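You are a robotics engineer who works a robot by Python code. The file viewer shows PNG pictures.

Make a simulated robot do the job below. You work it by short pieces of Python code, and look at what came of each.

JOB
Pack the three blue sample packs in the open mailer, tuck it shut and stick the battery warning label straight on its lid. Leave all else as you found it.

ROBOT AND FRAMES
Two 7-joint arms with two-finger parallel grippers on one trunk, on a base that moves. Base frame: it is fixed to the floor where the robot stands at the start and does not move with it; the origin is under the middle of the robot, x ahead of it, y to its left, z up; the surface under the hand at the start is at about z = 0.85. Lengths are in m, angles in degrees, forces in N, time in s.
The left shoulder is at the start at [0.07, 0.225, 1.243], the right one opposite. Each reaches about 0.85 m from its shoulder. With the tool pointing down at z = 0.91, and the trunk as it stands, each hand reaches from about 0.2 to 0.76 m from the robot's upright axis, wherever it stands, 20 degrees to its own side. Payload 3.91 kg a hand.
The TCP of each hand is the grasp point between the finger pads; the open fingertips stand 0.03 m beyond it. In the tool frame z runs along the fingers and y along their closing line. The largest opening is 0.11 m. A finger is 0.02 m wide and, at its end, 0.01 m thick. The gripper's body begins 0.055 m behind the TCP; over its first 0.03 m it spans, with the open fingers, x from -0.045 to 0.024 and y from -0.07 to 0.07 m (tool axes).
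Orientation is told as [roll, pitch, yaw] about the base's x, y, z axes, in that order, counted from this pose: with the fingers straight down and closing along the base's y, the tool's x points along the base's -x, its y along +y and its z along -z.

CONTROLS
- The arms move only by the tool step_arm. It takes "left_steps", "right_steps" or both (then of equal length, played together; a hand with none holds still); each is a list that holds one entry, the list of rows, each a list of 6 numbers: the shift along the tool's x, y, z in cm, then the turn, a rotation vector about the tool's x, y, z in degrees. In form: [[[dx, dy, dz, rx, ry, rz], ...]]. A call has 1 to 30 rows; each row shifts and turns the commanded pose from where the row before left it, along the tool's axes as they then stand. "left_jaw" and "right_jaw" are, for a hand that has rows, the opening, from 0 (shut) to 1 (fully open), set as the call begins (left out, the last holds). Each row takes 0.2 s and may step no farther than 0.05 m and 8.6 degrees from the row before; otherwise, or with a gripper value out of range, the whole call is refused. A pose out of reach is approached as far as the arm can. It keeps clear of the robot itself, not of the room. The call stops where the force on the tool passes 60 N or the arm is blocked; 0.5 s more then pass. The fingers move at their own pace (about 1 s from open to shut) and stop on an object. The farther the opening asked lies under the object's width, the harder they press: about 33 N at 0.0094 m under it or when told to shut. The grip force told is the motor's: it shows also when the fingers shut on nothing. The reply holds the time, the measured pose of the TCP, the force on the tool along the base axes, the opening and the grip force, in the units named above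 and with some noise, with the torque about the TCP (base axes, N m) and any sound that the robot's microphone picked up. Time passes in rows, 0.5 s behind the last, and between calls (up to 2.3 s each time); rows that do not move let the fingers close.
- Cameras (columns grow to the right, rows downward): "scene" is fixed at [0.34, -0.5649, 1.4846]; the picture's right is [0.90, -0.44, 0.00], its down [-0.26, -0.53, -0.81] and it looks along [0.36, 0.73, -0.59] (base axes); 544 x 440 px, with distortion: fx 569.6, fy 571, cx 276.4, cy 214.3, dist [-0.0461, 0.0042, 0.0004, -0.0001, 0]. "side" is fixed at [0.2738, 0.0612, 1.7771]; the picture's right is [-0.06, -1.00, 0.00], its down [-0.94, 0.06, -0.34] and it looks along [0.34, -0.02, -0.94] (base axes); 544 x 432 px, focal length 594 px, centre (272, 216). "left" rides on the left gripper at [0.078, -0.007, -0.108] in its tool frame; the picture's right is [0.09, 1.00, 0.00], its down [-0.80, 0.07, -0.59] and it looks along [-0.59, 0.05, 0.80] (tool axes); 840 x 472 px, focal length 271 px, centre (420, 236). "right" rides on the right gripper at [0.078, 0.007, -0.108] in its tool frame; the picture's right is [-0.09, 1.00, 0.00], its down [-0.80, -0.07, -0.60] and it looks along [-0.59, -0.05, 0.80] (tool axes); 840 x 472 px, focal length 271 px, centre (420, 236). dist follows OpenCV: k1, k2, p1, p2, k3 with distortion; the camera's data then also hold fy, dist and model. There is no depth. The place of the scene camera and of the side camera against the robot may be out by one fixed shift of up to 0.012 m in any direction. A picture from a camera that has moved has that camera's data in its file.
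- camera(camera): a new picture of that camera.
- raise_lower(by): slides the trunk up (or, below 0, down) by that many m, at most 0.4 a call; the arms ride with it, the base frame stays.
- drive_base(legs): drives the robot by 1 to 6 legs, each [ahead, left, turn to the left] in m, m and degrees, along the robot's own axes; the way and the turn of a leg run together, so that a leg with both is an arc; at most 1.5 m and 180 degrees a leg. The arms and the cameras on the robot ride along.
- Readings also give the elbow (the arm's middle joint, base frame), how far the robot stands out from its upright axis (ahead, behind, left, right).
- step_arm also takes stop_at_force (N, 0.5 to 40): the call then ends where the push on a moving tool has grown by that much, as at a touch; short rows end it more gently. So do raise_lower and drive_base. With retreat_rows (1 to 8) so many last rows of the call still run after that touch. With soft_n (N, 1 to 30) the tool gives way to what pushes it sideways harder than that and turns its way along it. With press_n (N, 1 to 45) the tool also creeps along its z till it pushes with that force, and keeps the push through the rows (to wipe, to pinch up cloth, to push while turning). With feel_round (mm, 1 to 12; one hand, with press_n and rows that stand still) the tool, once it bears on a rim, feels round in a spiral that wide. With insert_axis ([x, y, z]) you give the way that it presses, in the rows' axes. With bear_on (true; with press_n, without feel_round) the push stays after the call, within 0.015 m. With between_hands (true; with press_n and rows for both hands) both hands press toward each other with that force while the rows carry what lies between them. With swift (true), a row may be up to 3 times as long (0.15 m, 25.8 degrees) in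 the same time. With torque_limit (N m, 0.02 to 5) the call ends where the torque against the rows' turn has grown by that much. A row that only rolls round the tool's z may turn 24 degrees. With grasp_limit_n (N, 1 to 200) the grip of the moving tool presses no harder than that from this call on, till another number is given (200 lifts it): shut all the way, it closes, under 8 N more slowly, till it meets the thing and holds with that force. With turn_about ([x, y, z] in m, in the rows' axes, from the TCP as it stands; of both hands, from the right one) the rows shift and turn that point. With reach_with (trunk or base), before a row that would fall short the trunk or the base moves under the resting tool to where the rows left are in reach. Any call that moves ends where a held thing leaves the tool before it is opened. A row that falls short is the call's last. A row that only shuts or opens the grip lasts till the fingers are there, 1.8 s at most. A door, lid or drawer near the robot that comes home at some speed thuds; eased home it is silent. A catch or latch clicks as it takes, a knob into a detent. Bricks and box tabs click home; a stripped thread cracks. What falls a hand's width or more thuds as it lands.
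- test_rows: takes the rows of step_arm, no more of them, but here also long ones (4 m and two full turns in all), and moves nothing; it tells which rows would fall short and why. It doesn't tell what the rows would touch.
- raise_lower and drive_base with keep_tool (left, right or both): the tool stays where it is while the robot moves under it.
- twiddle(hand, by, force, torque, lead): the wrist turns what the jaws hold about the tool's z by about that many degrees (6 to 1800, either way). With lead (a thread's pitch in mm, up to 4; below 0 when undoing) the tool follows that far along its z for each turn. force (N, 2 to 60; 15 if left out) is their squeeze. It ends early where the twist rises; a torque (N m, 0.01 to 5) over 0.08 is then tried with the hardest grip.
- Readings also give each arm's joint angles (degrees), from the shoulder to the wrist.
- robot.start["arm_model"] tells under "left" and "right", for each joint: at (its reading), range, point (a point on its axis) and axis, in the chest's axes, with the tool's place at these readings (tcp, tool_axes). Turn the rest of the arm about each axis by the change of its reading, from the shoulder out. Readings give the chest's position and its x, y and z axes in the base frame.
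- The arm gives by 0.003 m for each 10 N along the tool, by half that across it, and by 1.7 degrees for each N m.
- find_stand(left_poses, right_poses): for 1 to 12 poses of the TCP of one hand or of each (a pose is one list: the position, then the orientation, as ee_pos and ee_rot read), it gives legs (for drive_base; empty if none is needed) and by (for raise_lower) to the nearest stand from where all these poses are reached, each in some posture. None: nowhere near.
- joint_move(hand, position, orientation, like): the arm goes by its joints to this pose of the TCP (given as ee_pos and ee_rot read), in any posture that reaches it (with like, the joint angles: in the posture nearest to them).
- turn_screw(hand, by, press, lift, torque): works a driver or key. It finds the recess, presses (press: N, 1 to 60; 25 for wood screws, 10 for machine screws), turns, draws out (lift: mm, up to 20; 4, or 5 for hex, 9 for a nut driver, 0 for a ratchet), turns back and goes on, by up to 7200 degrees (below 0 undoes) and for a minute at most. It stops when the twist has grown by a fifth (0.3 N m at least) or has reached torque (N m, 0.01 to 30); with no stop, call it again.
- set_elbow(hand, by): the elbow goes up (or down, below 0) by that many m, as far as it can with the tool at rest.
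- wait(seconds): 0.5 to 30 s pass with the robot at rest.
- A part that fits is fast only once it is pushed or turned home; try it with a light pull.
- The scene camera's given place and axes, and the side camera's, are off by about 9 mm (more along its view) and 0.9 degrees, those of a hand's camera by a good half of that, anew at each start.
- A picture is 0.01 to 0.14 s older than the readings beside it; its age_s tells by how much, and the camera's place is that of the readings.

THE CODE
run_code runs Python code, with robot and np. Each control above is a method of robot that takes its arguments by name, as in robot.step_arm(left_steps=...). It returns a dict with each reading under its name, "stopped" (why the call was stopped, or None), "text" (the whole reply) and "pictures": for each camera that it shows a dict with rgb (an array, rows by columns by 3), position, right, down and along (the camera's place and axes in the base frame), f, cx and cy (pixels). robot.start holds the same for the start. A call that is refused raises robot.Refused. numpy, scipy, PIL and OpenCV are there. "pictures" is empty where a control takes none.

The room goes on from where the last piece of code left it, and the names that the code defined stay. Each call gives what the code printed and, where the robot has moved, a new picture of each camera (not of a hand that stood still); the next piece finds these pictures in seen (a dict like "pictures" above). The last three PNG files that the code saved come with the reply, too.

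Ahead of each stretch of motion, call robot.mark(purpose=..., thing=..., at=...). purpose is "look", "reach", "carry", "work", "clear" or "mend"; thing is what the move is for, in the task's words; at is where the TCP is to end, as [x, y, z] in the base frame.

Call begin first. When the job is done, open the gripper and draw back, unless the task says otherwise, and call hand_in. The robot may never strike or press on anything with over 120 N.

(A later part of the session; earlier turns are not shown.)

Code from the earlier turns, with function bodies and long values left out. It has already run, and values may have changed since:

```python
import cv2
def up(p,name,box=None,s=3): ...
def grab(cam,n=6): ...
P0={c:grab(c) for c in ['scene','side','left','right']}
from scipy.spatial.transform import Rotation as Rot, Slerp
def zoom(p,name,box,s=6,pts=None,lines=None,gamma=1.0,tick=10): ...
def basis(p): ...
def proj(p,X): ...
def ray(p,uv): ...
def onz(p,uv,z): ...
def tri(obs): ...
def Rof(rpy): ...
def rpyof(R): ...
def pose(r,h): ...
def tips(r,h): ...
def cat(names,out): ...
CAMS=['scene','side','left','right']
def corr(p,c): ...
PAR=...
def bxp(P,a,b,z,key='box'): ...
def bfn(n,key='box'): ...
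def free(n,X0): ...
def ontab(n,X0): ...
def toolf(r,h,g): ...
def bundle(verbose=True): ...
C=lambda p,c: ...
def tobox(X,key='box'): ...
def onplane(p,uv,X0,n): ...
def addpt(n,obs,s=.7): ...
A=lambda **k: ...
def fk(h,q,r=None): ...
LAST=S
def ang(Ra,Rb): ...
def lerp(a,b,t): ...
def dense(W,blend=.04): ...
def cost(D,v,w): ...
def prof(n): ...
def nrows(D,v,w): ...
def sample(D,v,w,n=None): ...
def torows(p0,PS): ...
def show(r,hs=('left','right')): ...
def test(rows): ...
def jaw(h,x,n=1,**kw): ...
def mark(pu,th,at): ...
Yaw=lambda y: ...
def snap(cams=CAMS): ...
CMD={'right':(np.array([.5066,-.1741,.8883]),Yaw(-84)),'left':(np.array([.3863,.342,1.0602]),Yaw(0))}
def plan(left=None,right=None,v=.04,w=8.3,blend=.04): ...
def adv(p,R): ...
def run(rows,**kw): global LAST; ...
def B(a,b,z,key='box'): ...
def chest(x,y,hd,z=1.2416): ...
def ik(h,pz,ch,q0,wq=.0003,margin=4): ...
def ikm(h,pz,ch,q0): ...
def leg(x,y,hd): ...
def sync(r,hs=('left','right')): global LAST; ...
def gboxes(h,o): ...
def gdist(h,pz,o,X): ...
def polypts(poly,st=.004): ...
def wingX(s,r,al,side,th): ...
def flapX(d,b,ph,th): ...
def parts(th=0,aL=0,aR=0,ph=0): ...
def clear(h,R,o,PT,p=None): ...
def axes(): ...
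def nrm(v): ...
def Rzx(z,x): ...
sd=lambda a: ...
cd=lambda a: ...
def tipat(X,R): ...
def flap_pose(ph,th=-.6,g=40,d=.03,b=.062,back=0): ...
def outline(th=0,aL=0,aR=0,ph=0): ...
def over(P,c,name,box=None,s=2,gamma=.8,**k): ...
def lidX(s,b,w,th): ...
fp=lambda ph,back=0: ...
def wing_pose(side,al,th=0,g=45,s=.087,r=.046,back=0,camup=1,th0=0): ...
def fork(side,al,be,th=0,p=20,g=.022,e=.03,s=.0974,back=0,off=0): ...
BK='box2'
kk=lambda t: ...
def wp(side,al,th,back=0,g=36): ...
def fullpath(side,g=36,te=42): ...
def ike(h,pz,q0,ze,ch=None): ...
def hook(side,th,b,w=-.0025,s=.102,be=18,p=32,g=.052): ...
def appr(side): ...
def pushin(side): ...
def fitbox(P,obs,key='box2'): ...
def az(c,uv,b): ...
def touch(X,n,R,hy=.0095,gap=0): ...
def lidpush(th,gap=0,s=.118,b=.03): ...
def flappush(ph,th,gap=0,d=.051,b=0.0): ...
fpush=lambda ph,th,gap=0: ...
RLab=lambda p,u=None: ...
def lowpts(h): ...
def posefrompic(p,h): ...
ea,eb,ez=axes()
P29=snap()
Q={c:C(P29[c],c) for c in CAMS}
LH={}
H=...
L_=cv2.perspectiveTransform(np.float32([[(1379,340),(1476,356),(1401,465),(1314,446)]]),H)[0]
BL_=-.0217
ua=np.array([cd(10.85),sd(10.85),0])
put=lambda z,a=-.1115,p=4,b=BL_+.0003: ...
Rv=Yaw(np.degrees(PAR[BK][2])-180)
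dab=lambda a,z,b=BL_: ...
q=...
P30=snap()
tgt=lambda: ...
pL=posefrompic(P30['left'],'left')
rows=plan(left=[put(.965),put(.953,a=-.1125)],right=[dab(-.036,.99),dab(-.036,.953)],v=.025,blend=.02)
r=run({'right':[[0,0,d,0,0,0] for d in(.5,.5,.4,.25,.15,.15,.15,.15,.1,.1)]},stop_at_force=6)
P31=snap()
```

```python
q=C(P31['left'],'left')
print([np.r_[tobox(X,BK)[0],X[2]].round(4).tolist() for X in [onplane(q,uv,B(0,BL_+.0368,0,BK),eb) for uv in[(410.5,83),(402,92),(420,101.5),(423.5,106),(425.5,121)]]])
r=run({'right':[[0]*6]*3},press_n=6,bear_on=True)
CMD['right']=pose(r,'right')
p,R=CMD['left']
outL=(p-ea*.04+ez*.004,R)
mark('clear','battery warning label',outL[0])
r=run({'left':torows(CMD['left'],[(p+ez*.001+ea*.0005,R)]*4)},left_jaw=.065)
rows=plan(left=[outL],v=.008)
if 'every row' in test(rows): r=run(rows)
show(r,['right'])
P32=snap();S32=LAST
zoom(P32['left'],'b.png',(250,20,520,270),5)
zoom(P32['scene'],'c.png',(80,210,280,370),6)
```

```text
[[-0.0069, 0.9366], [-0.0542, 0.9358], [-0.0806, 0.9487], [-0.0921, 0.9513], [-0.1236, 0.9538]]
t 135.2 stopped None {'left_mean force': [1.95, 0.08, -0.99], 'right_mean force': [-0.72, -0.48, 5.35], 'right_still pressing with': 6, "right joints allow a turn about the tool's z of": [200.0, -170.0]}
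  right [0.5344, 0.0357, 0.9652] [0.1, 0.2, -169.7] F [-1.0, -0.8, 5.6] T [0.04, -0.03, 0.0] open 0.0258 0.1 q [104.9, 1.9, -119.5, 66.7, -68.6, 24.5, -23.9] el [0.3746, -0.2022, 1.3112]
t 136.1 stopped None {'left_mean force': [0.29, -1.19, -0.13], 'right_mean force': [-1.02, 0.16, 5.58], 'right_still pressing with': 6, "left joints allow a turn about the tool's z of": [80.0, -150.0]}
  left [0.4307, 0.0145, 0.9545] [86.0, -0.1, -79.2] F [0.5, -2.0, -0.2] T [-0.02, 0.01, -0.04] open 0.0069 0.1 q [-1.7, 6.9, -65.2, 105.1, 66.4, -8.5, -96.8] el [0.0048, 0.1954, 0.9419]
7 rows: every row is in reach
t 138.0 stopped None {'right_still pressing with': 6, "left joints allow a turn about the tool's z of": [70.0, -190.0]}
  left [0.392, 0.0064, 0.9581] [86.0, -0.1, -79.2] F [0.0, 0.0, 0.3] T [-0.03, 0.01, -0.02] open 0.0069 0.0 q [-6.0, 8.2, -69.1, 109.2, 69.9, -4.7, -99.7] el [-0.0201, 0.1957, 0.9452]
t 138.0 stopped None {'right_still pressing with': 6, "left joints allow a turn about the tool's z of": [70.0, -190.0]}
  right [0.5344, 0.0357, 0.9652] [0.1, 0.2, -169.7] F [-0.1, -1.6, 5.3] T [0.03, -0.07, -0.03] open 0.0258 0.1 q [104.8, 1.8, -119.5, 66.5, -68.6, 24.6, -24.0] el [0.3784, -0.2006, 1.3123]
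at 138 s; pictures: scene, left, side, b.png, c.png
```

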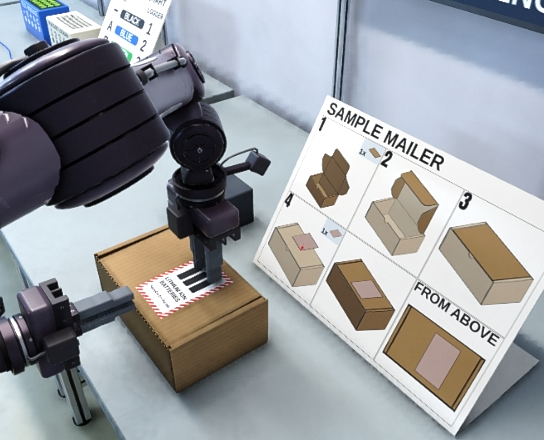

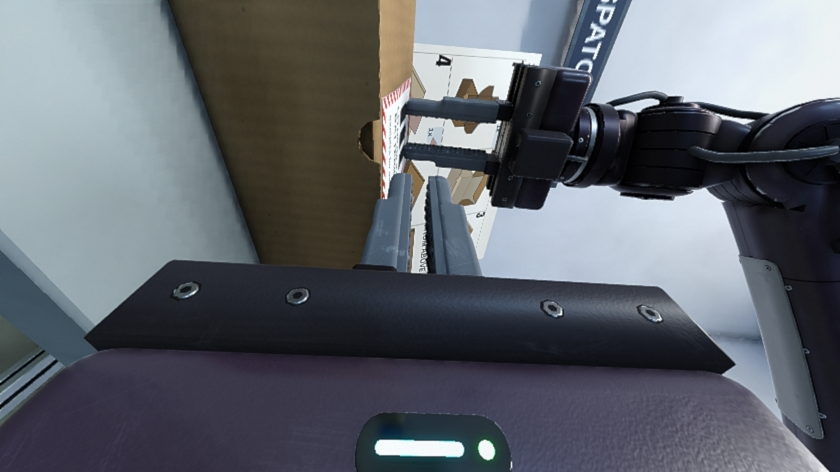

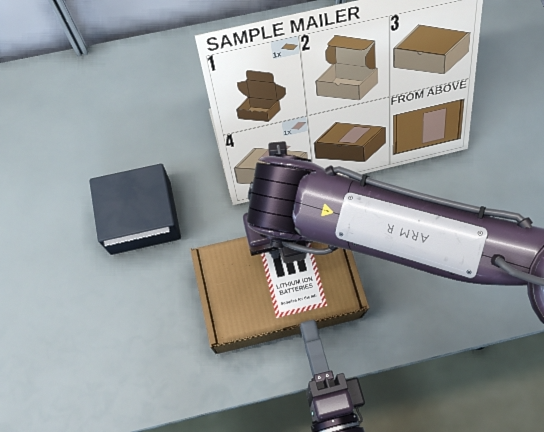

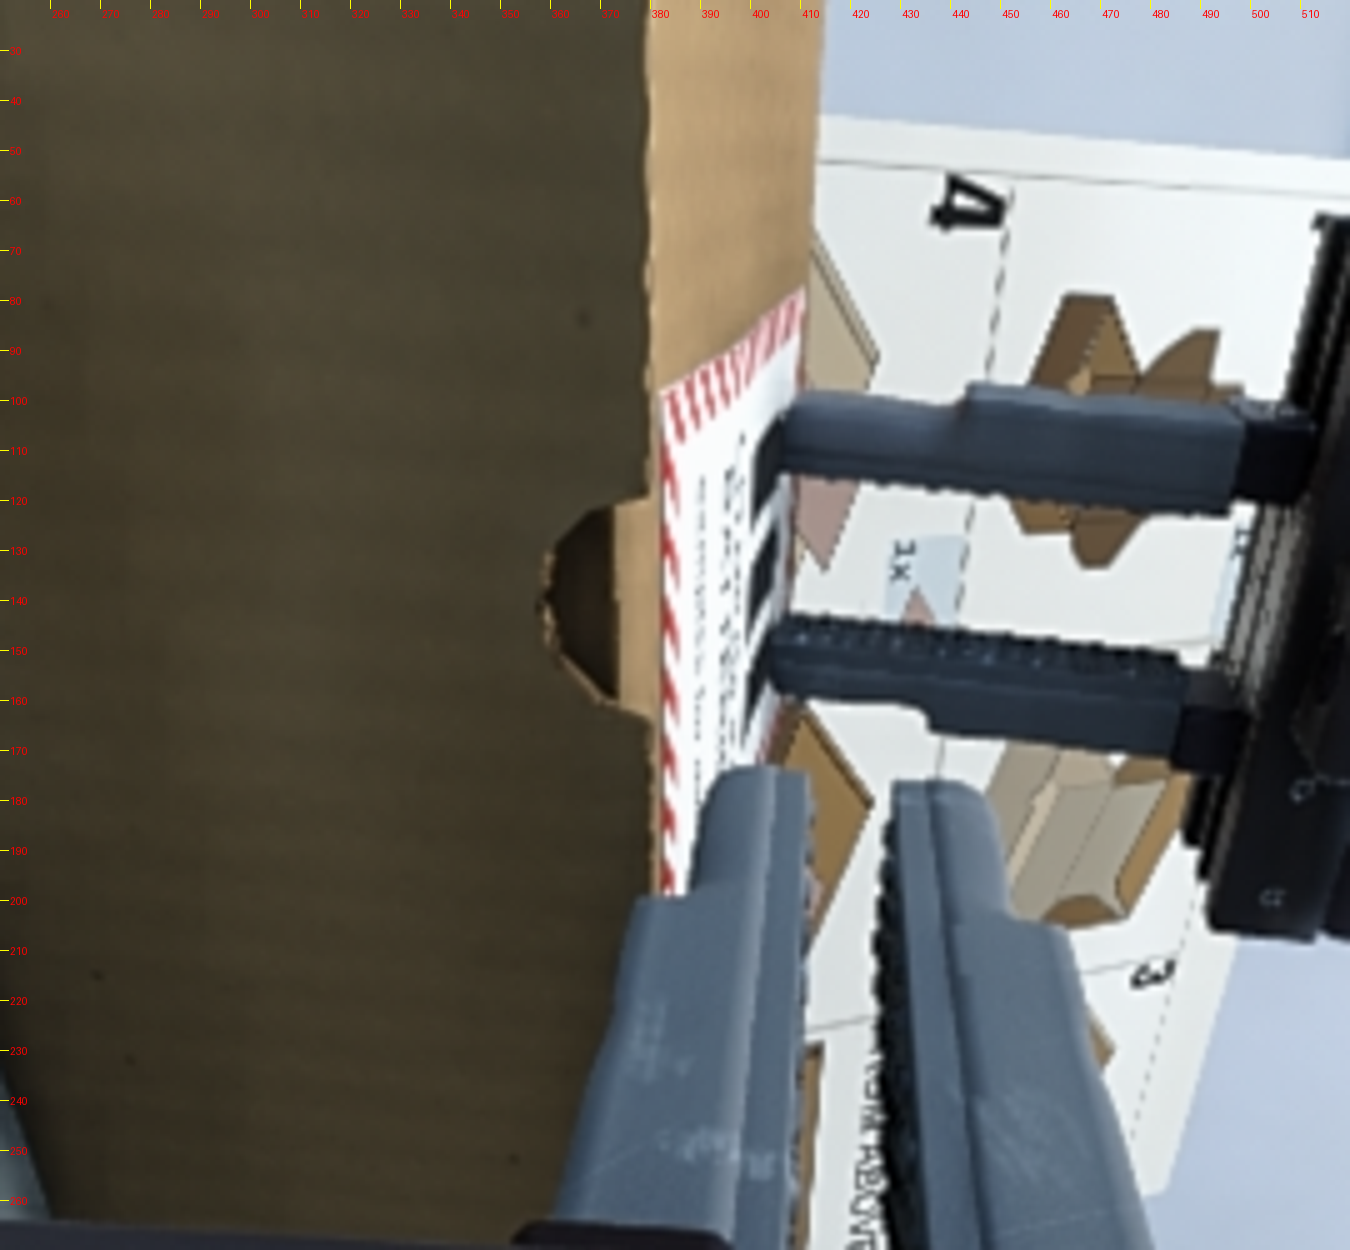

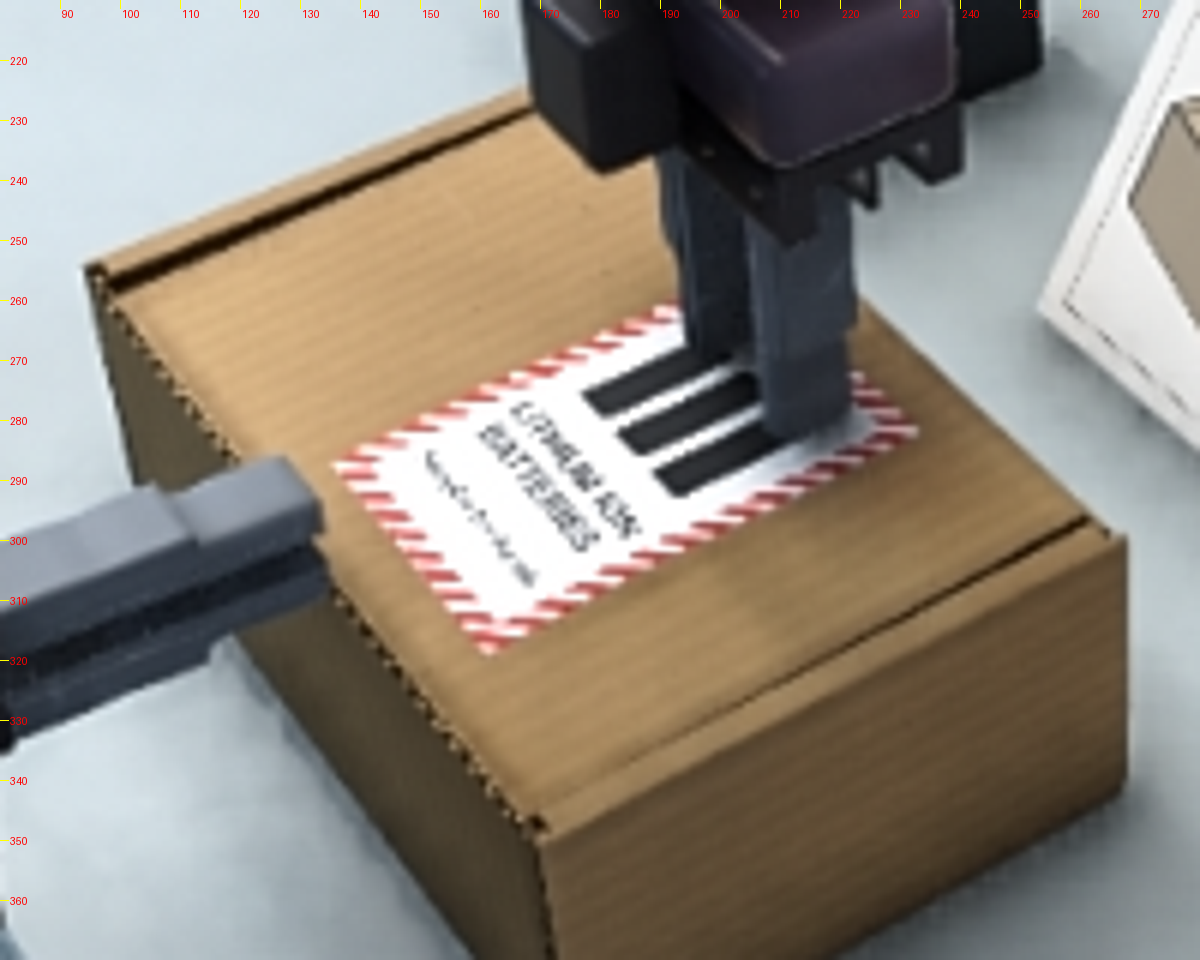

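```python
Rv2=Rot.from_rotvec(-eb*np.radians(1.5)).as_matrix()@Rv
print(Rv2[:,2]@ea)
zs=lambda a:.9352+(a+.036)*.027
dab2=lambda a,h:tipat(B(a,BL_-.001,zs(a)+h,BK),Rv2)
a0=-.036
mark('work','battery warning label',dab2(-.122,0)[0])
for a in(-.059,-.081,-.103,-.122):
    cur=pose(LAST,'right');CMD['right']=cur
    rows={'right':torows(cur,[dab2(a0,.006),dab2((a0+a)/2,.008),dab2(a,.006),dab2(a,.002)])}
    r=run(rows)
    if r['stopped']: break
    r=run({'right':[[0]*6]*3},press_n=8)
    print('   at',tobox(np.array(r['right_ee_pos']),BK)[:2]);a0=a
    if r['stopped']: break
P33=snap();S33=LAST
zoom(P33['left'],'b.png',(250,20,520,270),5)
zoom(P33['scene'],'c.png',(80,210,280,370),6)
```

```text
0.026176948307873166
t 139.0 stopped None {"right joints allow a turn about the tool's z of": [200.0, -170.0]}
  right [0.5122, 0.0278, 0.9654] [-0.2, 1.4, -169.2] F [-0.6, -0.9, 1.3] T [-0.05, 0.02, -0.02] open 0.026 0.2 q [105.7, 6.2, -117.1, 76.3, -68.2, 19.7, -19.6] el [0.3817, -0.2219, 1.3145]
t 139.7 stopped None {'left_mean force': [-0.3, -0.06, 0.39], 'right_mean force': [-0.97, -1.56, 6.24], "right joints allow a turn about the tool's z of": [200.0, -170.0]}
  right [0.5122, 0.0278, 0.9654] [-0.1, 1.5, -169.2] F [-1.6, -1.9, 8.9] T [-0.06, -0.01, -0.05] open 0.026 0.1 q [105.6, 6.0, -117.2, 75.9, -68.2, 19.7, -19.7] el [0.3768, -0.2222, 1.3157]
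   at [-0.0593 -0.025 ]
t 140.8 stopped None {"right joints allow a turn about the tool's z of": [190.0, -180.0]}
  right [0.4899, 0.0289, 0.9637] [-0.2, 1.4, -169.1] F [0.0, -0.2, 3.8] T [-0.04, -0.02, -0.01] open 0.0258 0.2 q [105.8, 8.0, -115.4, 82.0, -68.6, 17.2, -16.0] el [0.3838, -0.2352, 1.3189]
t 141.6 stopped None {'left_mean force': [0.08, -0.24, -0.33], 'right_mean force': [-1.19, 0.57, 7.46], "right joints allow a turn about the tool's z of": [190.0, -180.0]}
  right [0.4899, 0.0289, 0.9636] [-0.2, 1.5, -169.2] F [-1.1, 0.1, 7.8] T [-0.07, -0.03, 0.01] open 0.0258 0.1 q [105.7, 7.9, -115.4, 81.9, -68.6, 17.2, -16.1] el [0.3838, -0.2352, 1.3189]
   at [-0.081  -0.0198]
t 142.7 stopped None {"right joints allow a turn about the tool's z of": [190.0, -180.0]}
  right [0.4677, 0.0208, 0.9634] [0.0, 1.3, -169.7] F [-0.3, 0.5, 1.6] T [0.0, 0.01, -0.02] open 0.0259 0.0 q [105.9, 10.5, -114.0, 88.1, -69.2, 14.9, -12.3] el [0.3812, -0.2454, 1.315]
t 143.4 stopped None {'left_mean force': [-0.21, 0.15, 0.42], 'right_mean force': [0.33, -0.11, 5.22], "right joints allow a turn about the tool's z of": [190.0, -180.0]}
  right [0.4675, 0.0208, 0.9633] [-0.1, 1.5, -169.6] F [-0.2, -0.3, 8.2] T [0.02, -0.05, 0.0] open 0.0259 0.1 q [105.9, 10.5, -114.0, 88.1, -69.0, 14.6, -12.3] el [0.3812, -0.2454, 1.315]
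   at [-0.1045 -0.0236]
t 144.4 stopped None {"right joints allow a turn about the tool's z of": [180.0, -180.0]}
  right [0.4499, 0.018, 0.9633] [0.3, 1.3, -169.2] F [-0.8, -1.2, 5.9] T [0.05, 0.03, 0.04] open 0.026 0.2 q [105.9, 11.4, -113.0, 92.2, -69.7, 13.4, -9.9] el [0.3845, -0.2502, 1.3153]
t 145.2 stopped None {'left_mean force': [-0.05, -0.11, -0.15], 'right_mean force': [-0.6, -1.97, 7.64], "right joints allow a turn about the tool's z of": [180.0, -180.0]}
  right [0.4498, 0.0181, 0.9632] [0.2, 1.4, -169.3] F [0.2, -1.8, 8.3] T [0.08, -0.06, 0.01] open 0.0257 0.1 q [105.9, 11.4, -113.0, 92.1, -69.6, 13.3, -9.9] el [0.3845, -0.2502, 1.3153]
   at [-0.1224 -0.023 ]
at 145 s; pictures: scene, right, side, b.png, c.png
```

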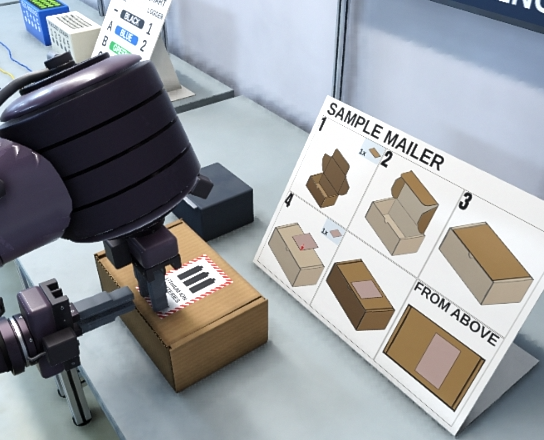

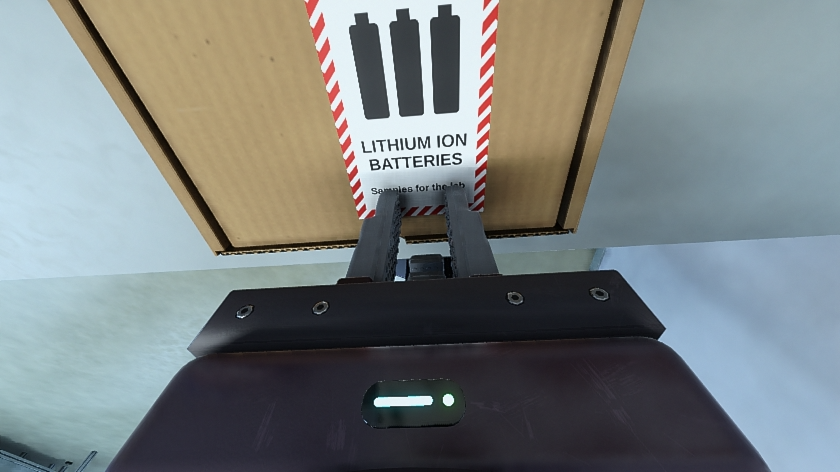

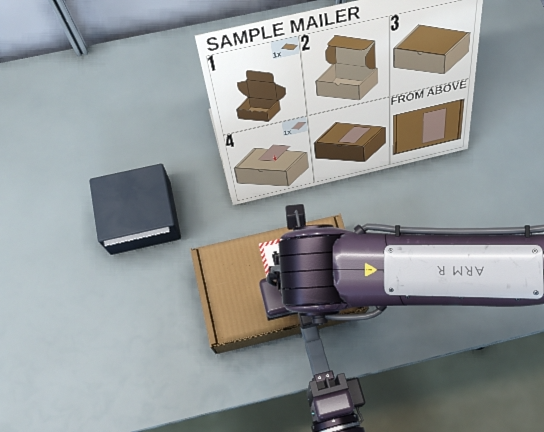

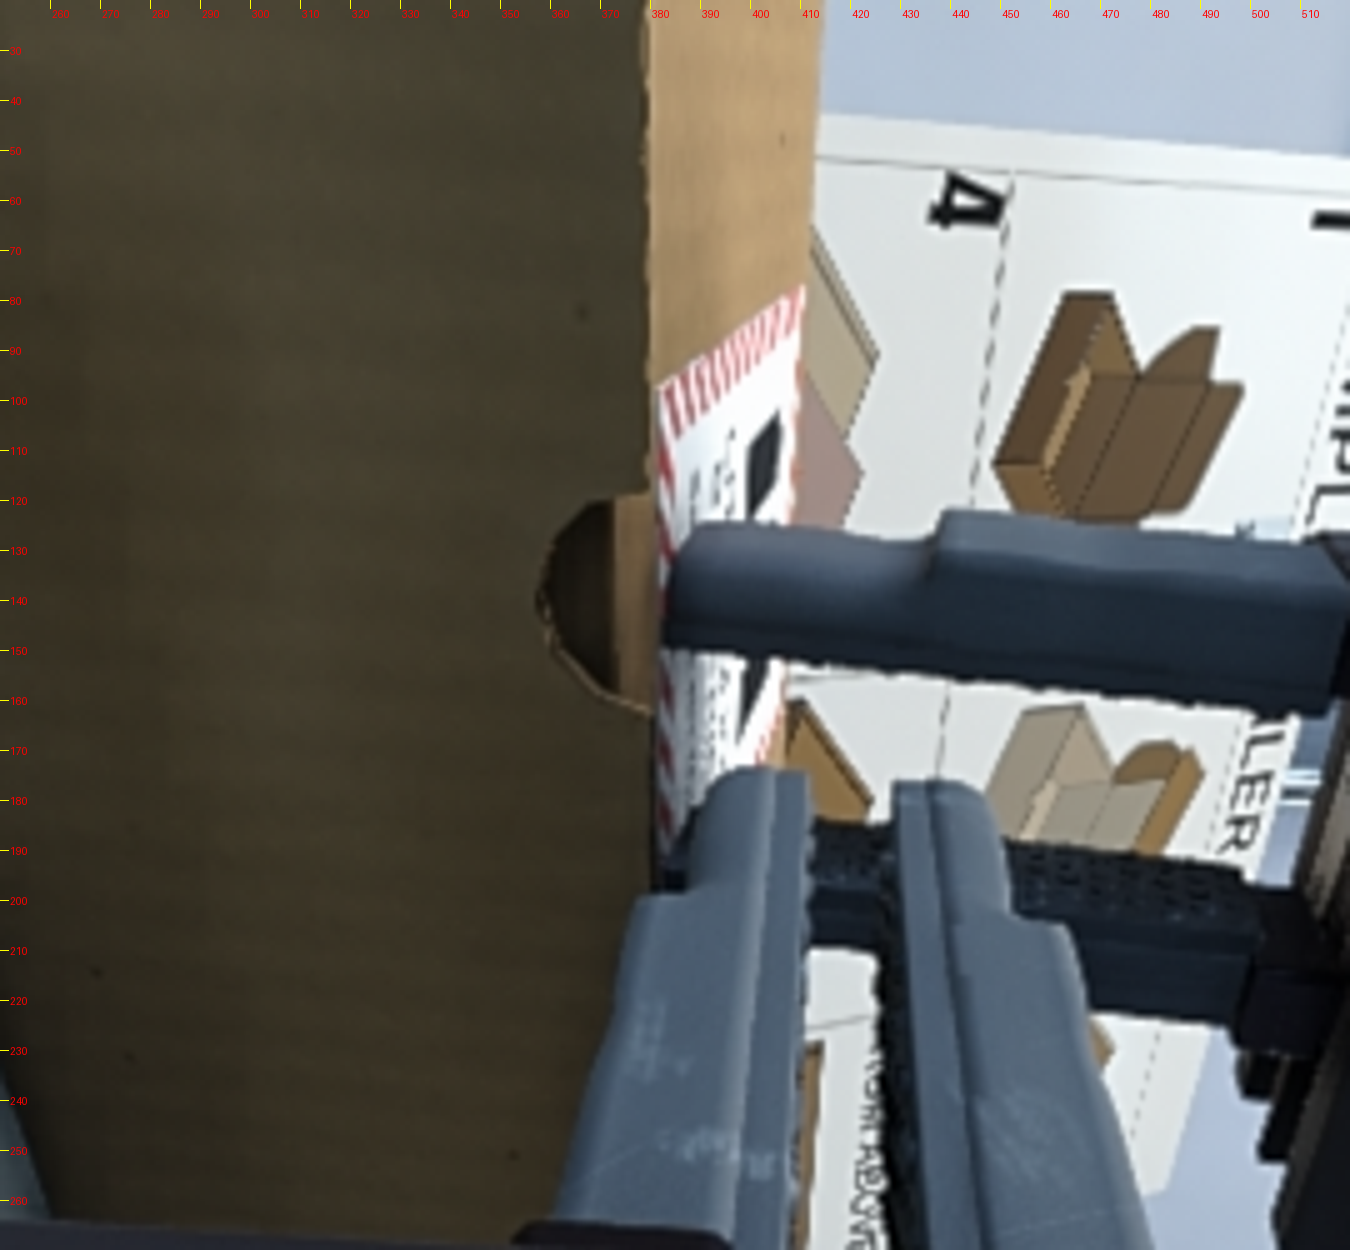

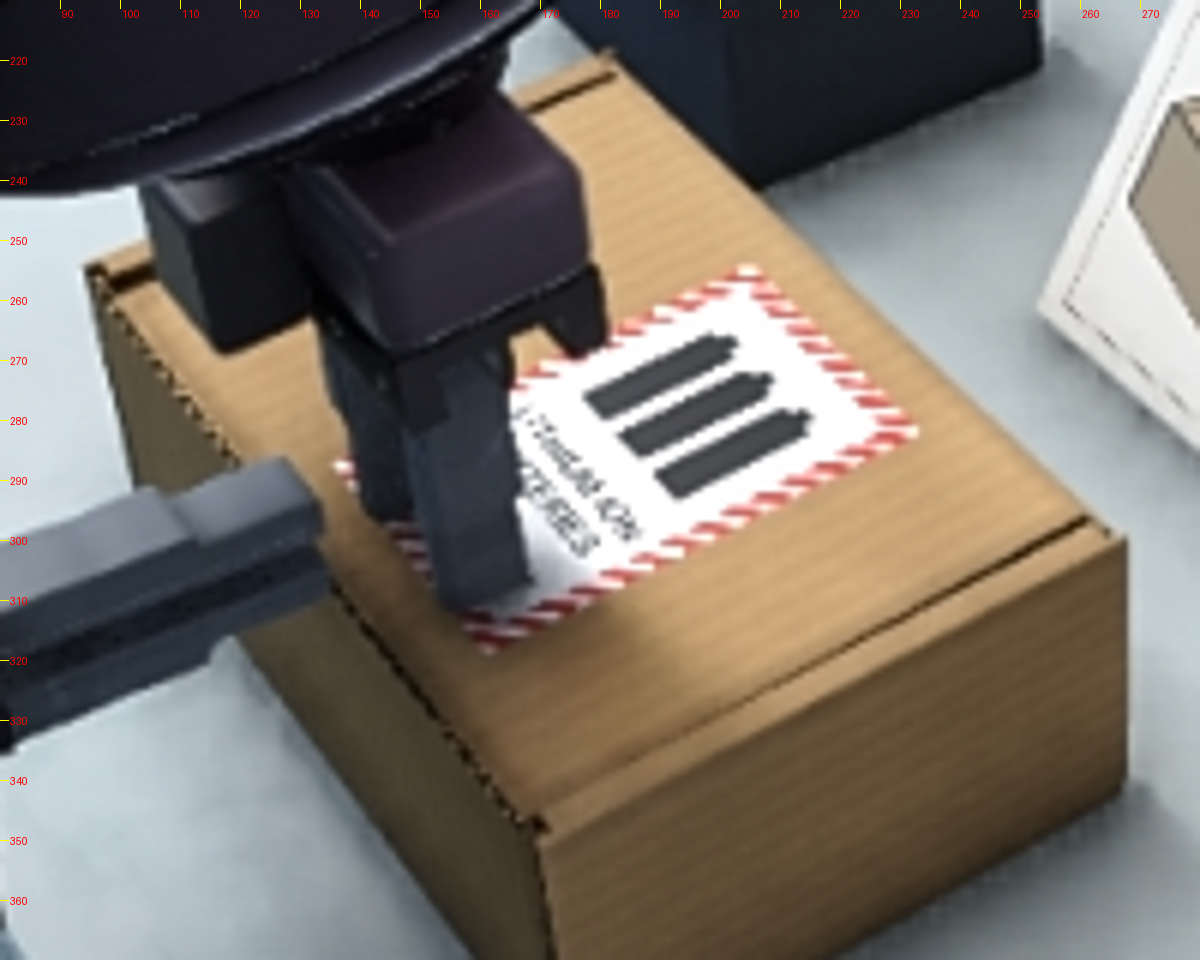

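```python
CMD['right']=pose(LAST,'right')
pl,Rl=CMD['left'];pr,Rr=CMD['right']
endL=tipat(B(-.155,.2,1.06,BK),RLab(8,ea));endR=tipat(B(-.11,-.23,1.03,BK),Rv)
mark('clear','mailer',endR[0])
rows=plan(left=[(pl+ez*.06-ea*.008+eb*.025,Rl),endL],right=[(pr+ez*.065,Rr),endR],v=.035,blend=.025)
if 'every row' in test(rows):
    r=run({h:R[:2] for h,R in rows.items()})
    r=run({h:R[2:] for h,R in rows.items()},left_jaw=1.,right_jaw=1.)
PA=snap()
r=robot.wait(seconds=3);print(r['text'][-200:])
PF=snap()
zoom(PF['side'],'a.png',(170,195,390,365),7,lines=[proj(C(PF['side'],'side'),tgt())])
zoom(PA['right'],'t1.png',(80,0,380,260),3);zoom(PF['right'],'t2.png',(80,0,380,260),3);cat(['t1.png','t2.png'],'b.png')
zoom(P0['side'],'t1.png',(0,0,544,432),1.6,tick=50);zoom(PF['side'],'t2.png',(0,0,544,432),1.6,tick=50);cat(['t1.png','t2.png'],'c.png')
```

```text
10 rows: left hand would fall short: row 3, 4, 5, 6, 7, 8, 9, 10 (row 3: the arm would meet the robot's body; short by 0.021 m and 0.0 degrees; the last pose is in reach with the trunk moved by 0.05 m; with reach_with the robot looks for a place from which the rows are in reach)
: [-0.0185, -0.0507, 10.8]
stands out: [0.574, 0.265, 0.317, 0.336]
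chest position: [-0.0166, -0.0546, 1.2429]
chest axes: [[0.9826, 0.1858, -0.002], [-0.1858, 0.9826, 0.0005], [0.0021, -0.0002, 1.0]]
at 148 s; pictures: scene, side, a.png, b.png, c.png
```

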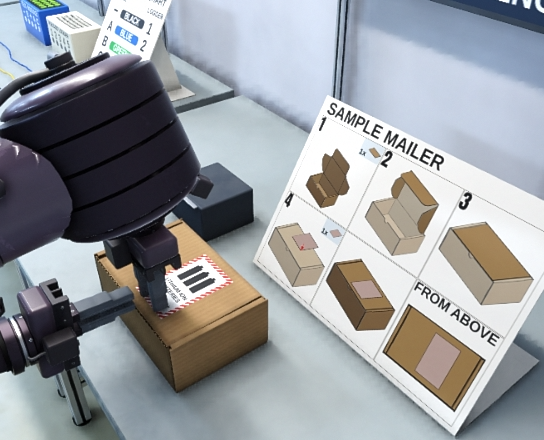

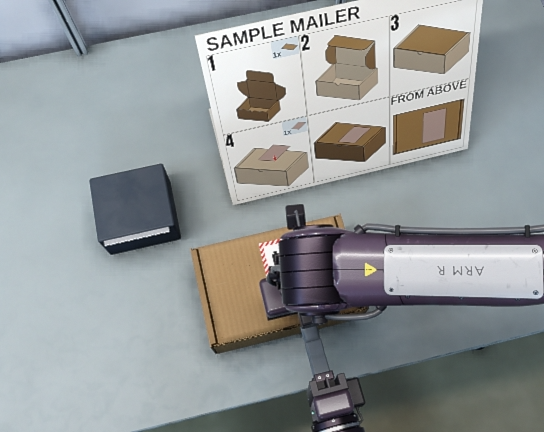

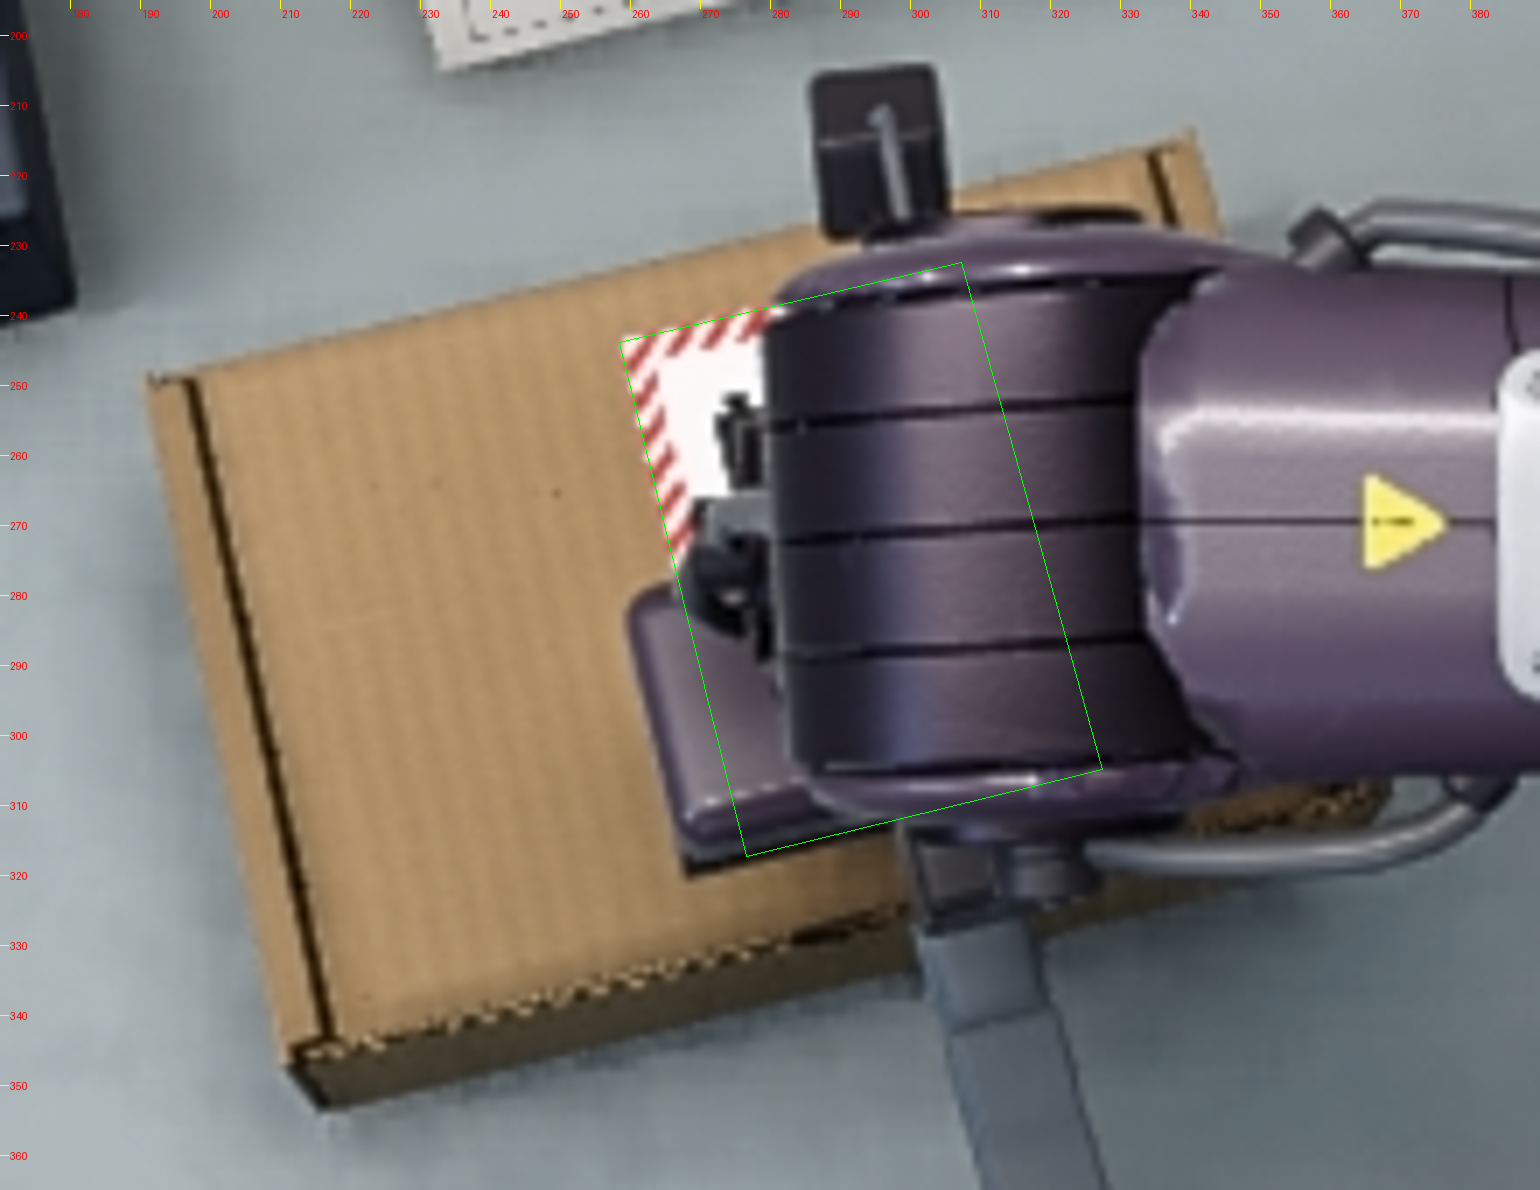

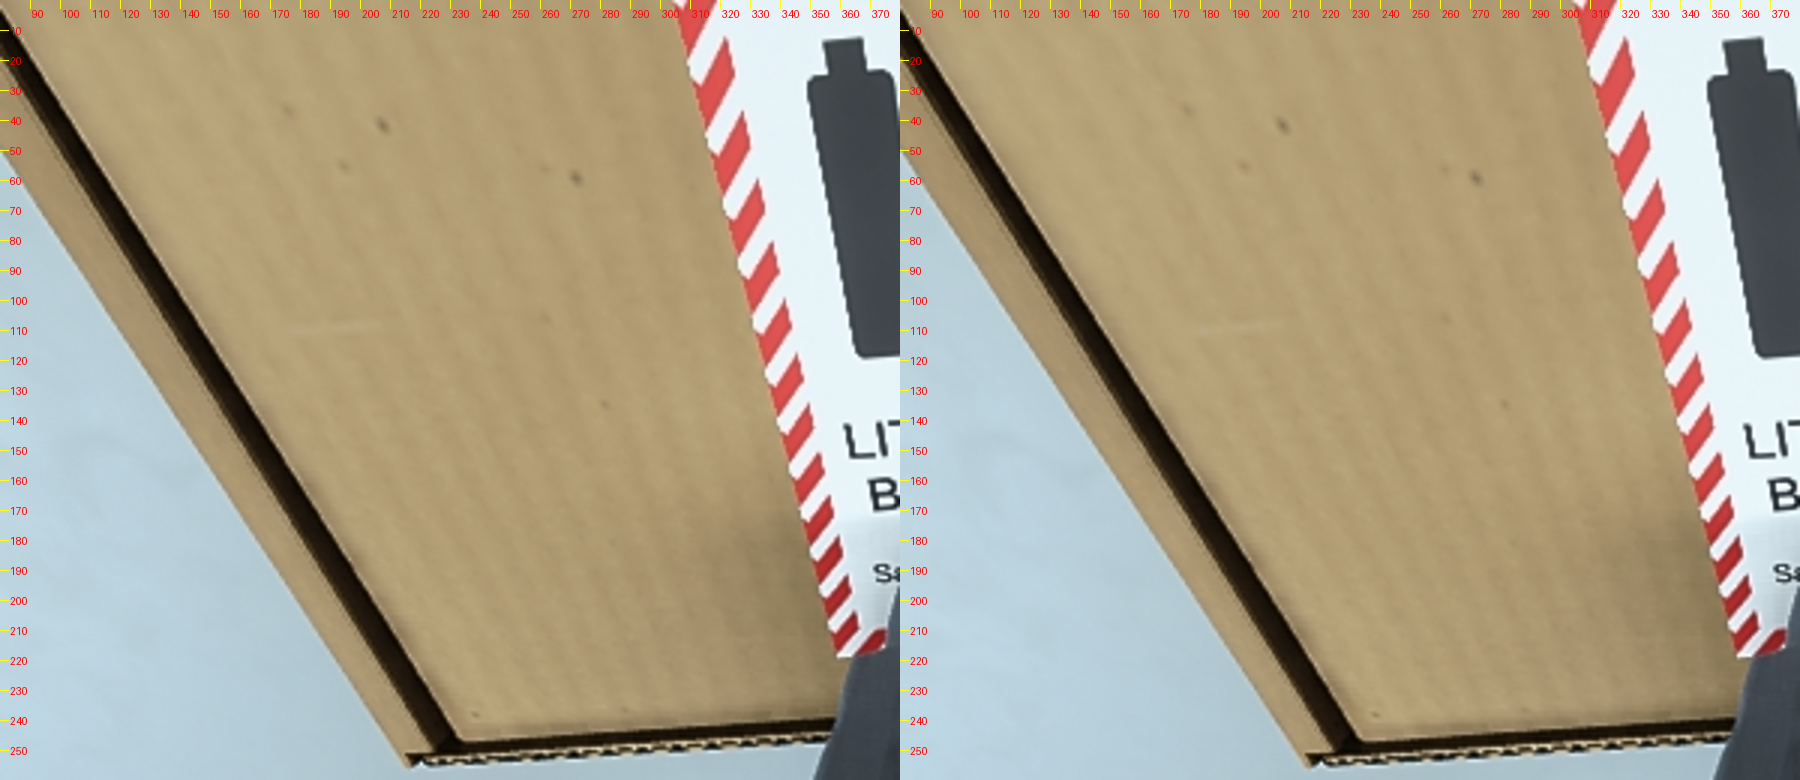

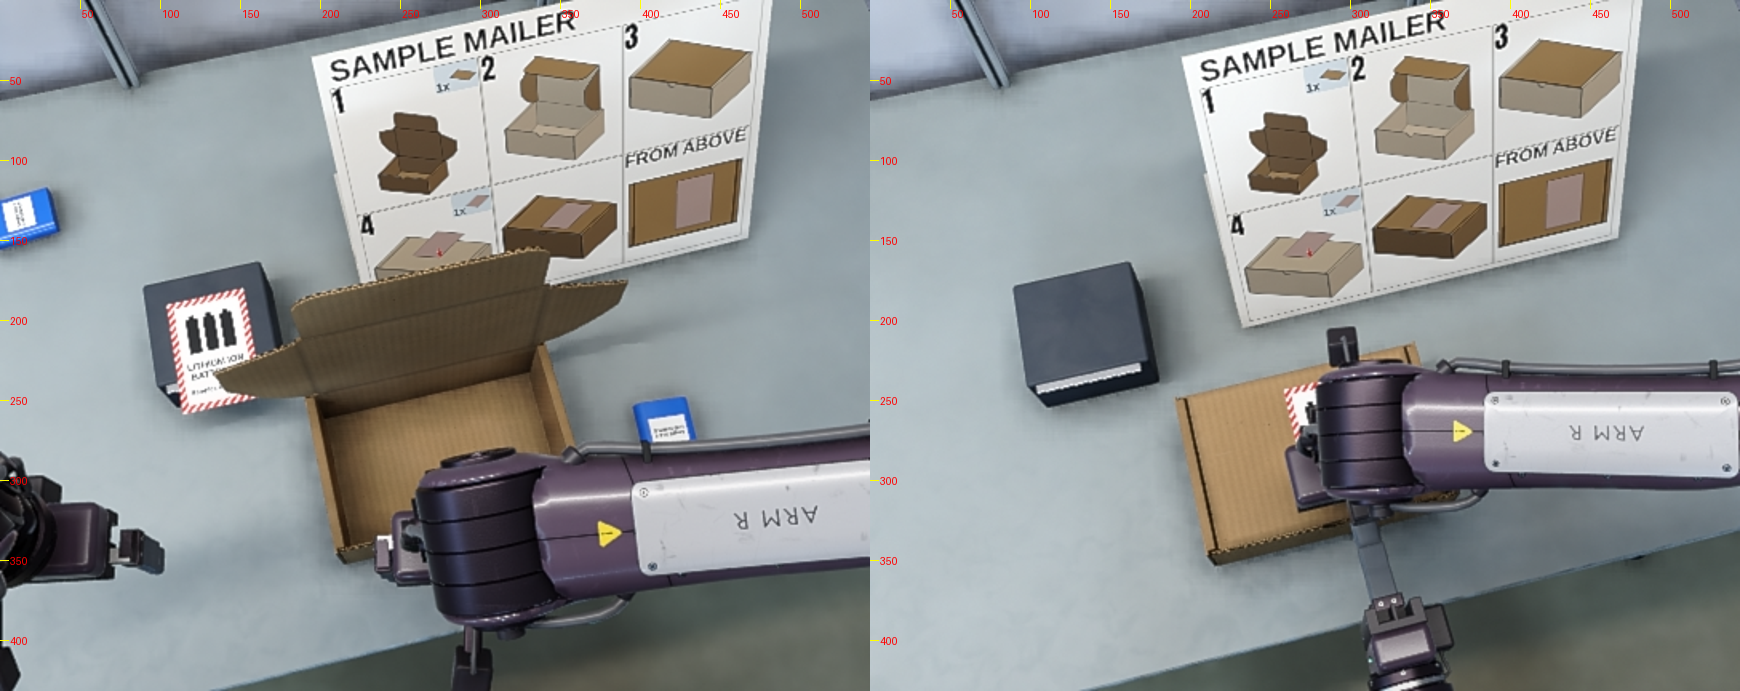

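```python
print(pl,pr)
print(endL[0],endR[0])
cands={
 'A':[(pl+ez*.02+eb*.07,Rl), tipat(B(-.14,.21,1.03,BK),RLab(6,ea))],
 'B':[(pl+ez*.03+eb*.04,Rl), tipat(B(-.13,.21,1.03,BK),RLab(6,ea))],
 'C':[(pl+ez*.03+eb*.04,Rl), tipat(B(-.12,.22,1.04,BK),Rl)],
}
for k,v in cands.items():
    rows=plan(left=v,right=[(pr+ez*.065,Rr), endR])
    print(k,test(rows)[:400])
```

```text
[0.3905 0.0084 0.9591] [0.4498 0.0181 0.9632]
[0.3472 0.2257 1.0642] [ 0.5003 -0.183   1.06  ]
9 rows: every row is in reach
A every row is in reach
9 rows: every row is in reach
B every row is in reach
9 rows: every row is in reach
C every row is in reach
at 148 s; pictures: scene, side
```

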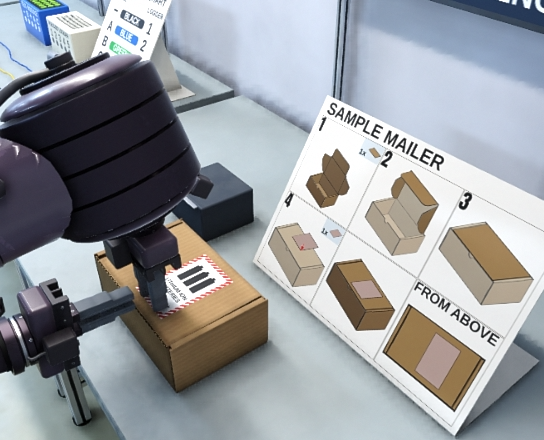

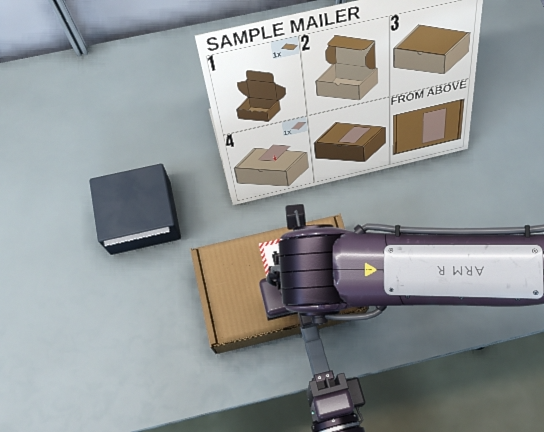

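```python
rows=plan(left=cands['B'],right=[(pr+ez*.065,Rr), endR])
mark('clear','mailer with the battery warning label',endR[0])
r=run({h:R[:2] for h,R in rows.items()})
if not r['stopped']:
    r=run({h:R[2:] for h,R in rows.items()},left_jaw=1,right_jaw=1)
P=snap()
zoom(P['side'],'fin_side.png',(160,180,400,380),4)
zoom(P['scene'],'fin_scene.png',(70,190,310,410),4)
```

```text
t 149.8 stopped None {"left joints allow a turn about the tool's z of": [70.0, -250.0], "right joints allow a turn about the tool's z of": [180.0, -180.0]}
  left [0.3844, 0.0388, 0.9814] [85.9, -0.2, -79.1] F [0.0, -0.7, -0.1] T [0.03, 0.01, -0.01] open 0.0069 0.1 q [-6.6, 13.7, -67.9, 117.6, 69.8, -7.3, -102.0] el [-0.0267, 0.2252, 0.9505]
  right [0.4493, 0.0169, 1.0036] [0.2, 1.2, -169.2] F [-1.0, 1.0, 0.6] T [-0.03, 0.01, 0.0] open 0.0261 0.0 q [112.5, 11.9, -113.6, 94.2, -69.9, 19.2, -8.8] el [0.3758, -0.2548, 1.3529]
t 151.7 stopped None {"left joints allow a turn about the tool's z of": [100.0, -250.0], "right joints allow a turn about the tool's z of": [200.0, -140.0]}
  left [0.3693, 0.2399, 1.0301] [84.1, -0.4, -79.1] F [0.5, -0.4, -0.6] T [0.03, 0.0, 0.0] open 0.1102 0.0 q [-13.3, 59.8, -46.5, 140.0, 61.4, -24.7, -72.1] el [-0.0612, 0.4233, 1.0811]
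  right [0.5016, -0.1839, 1.0565] [0.1, -0.1, -169.0] F [0.3, 0.1, -0.3] T [0.02, 0.02, -0.03] open 0.1094 0.1 q [128.2, 40.1, -127.0, 103.1, -73.6, 25.1, -33.1] el [0.3197, -0.4034, 1.3822]
at 152 s; pictures: scene, right, left, side, fin_side.png, fin_scene.png
```

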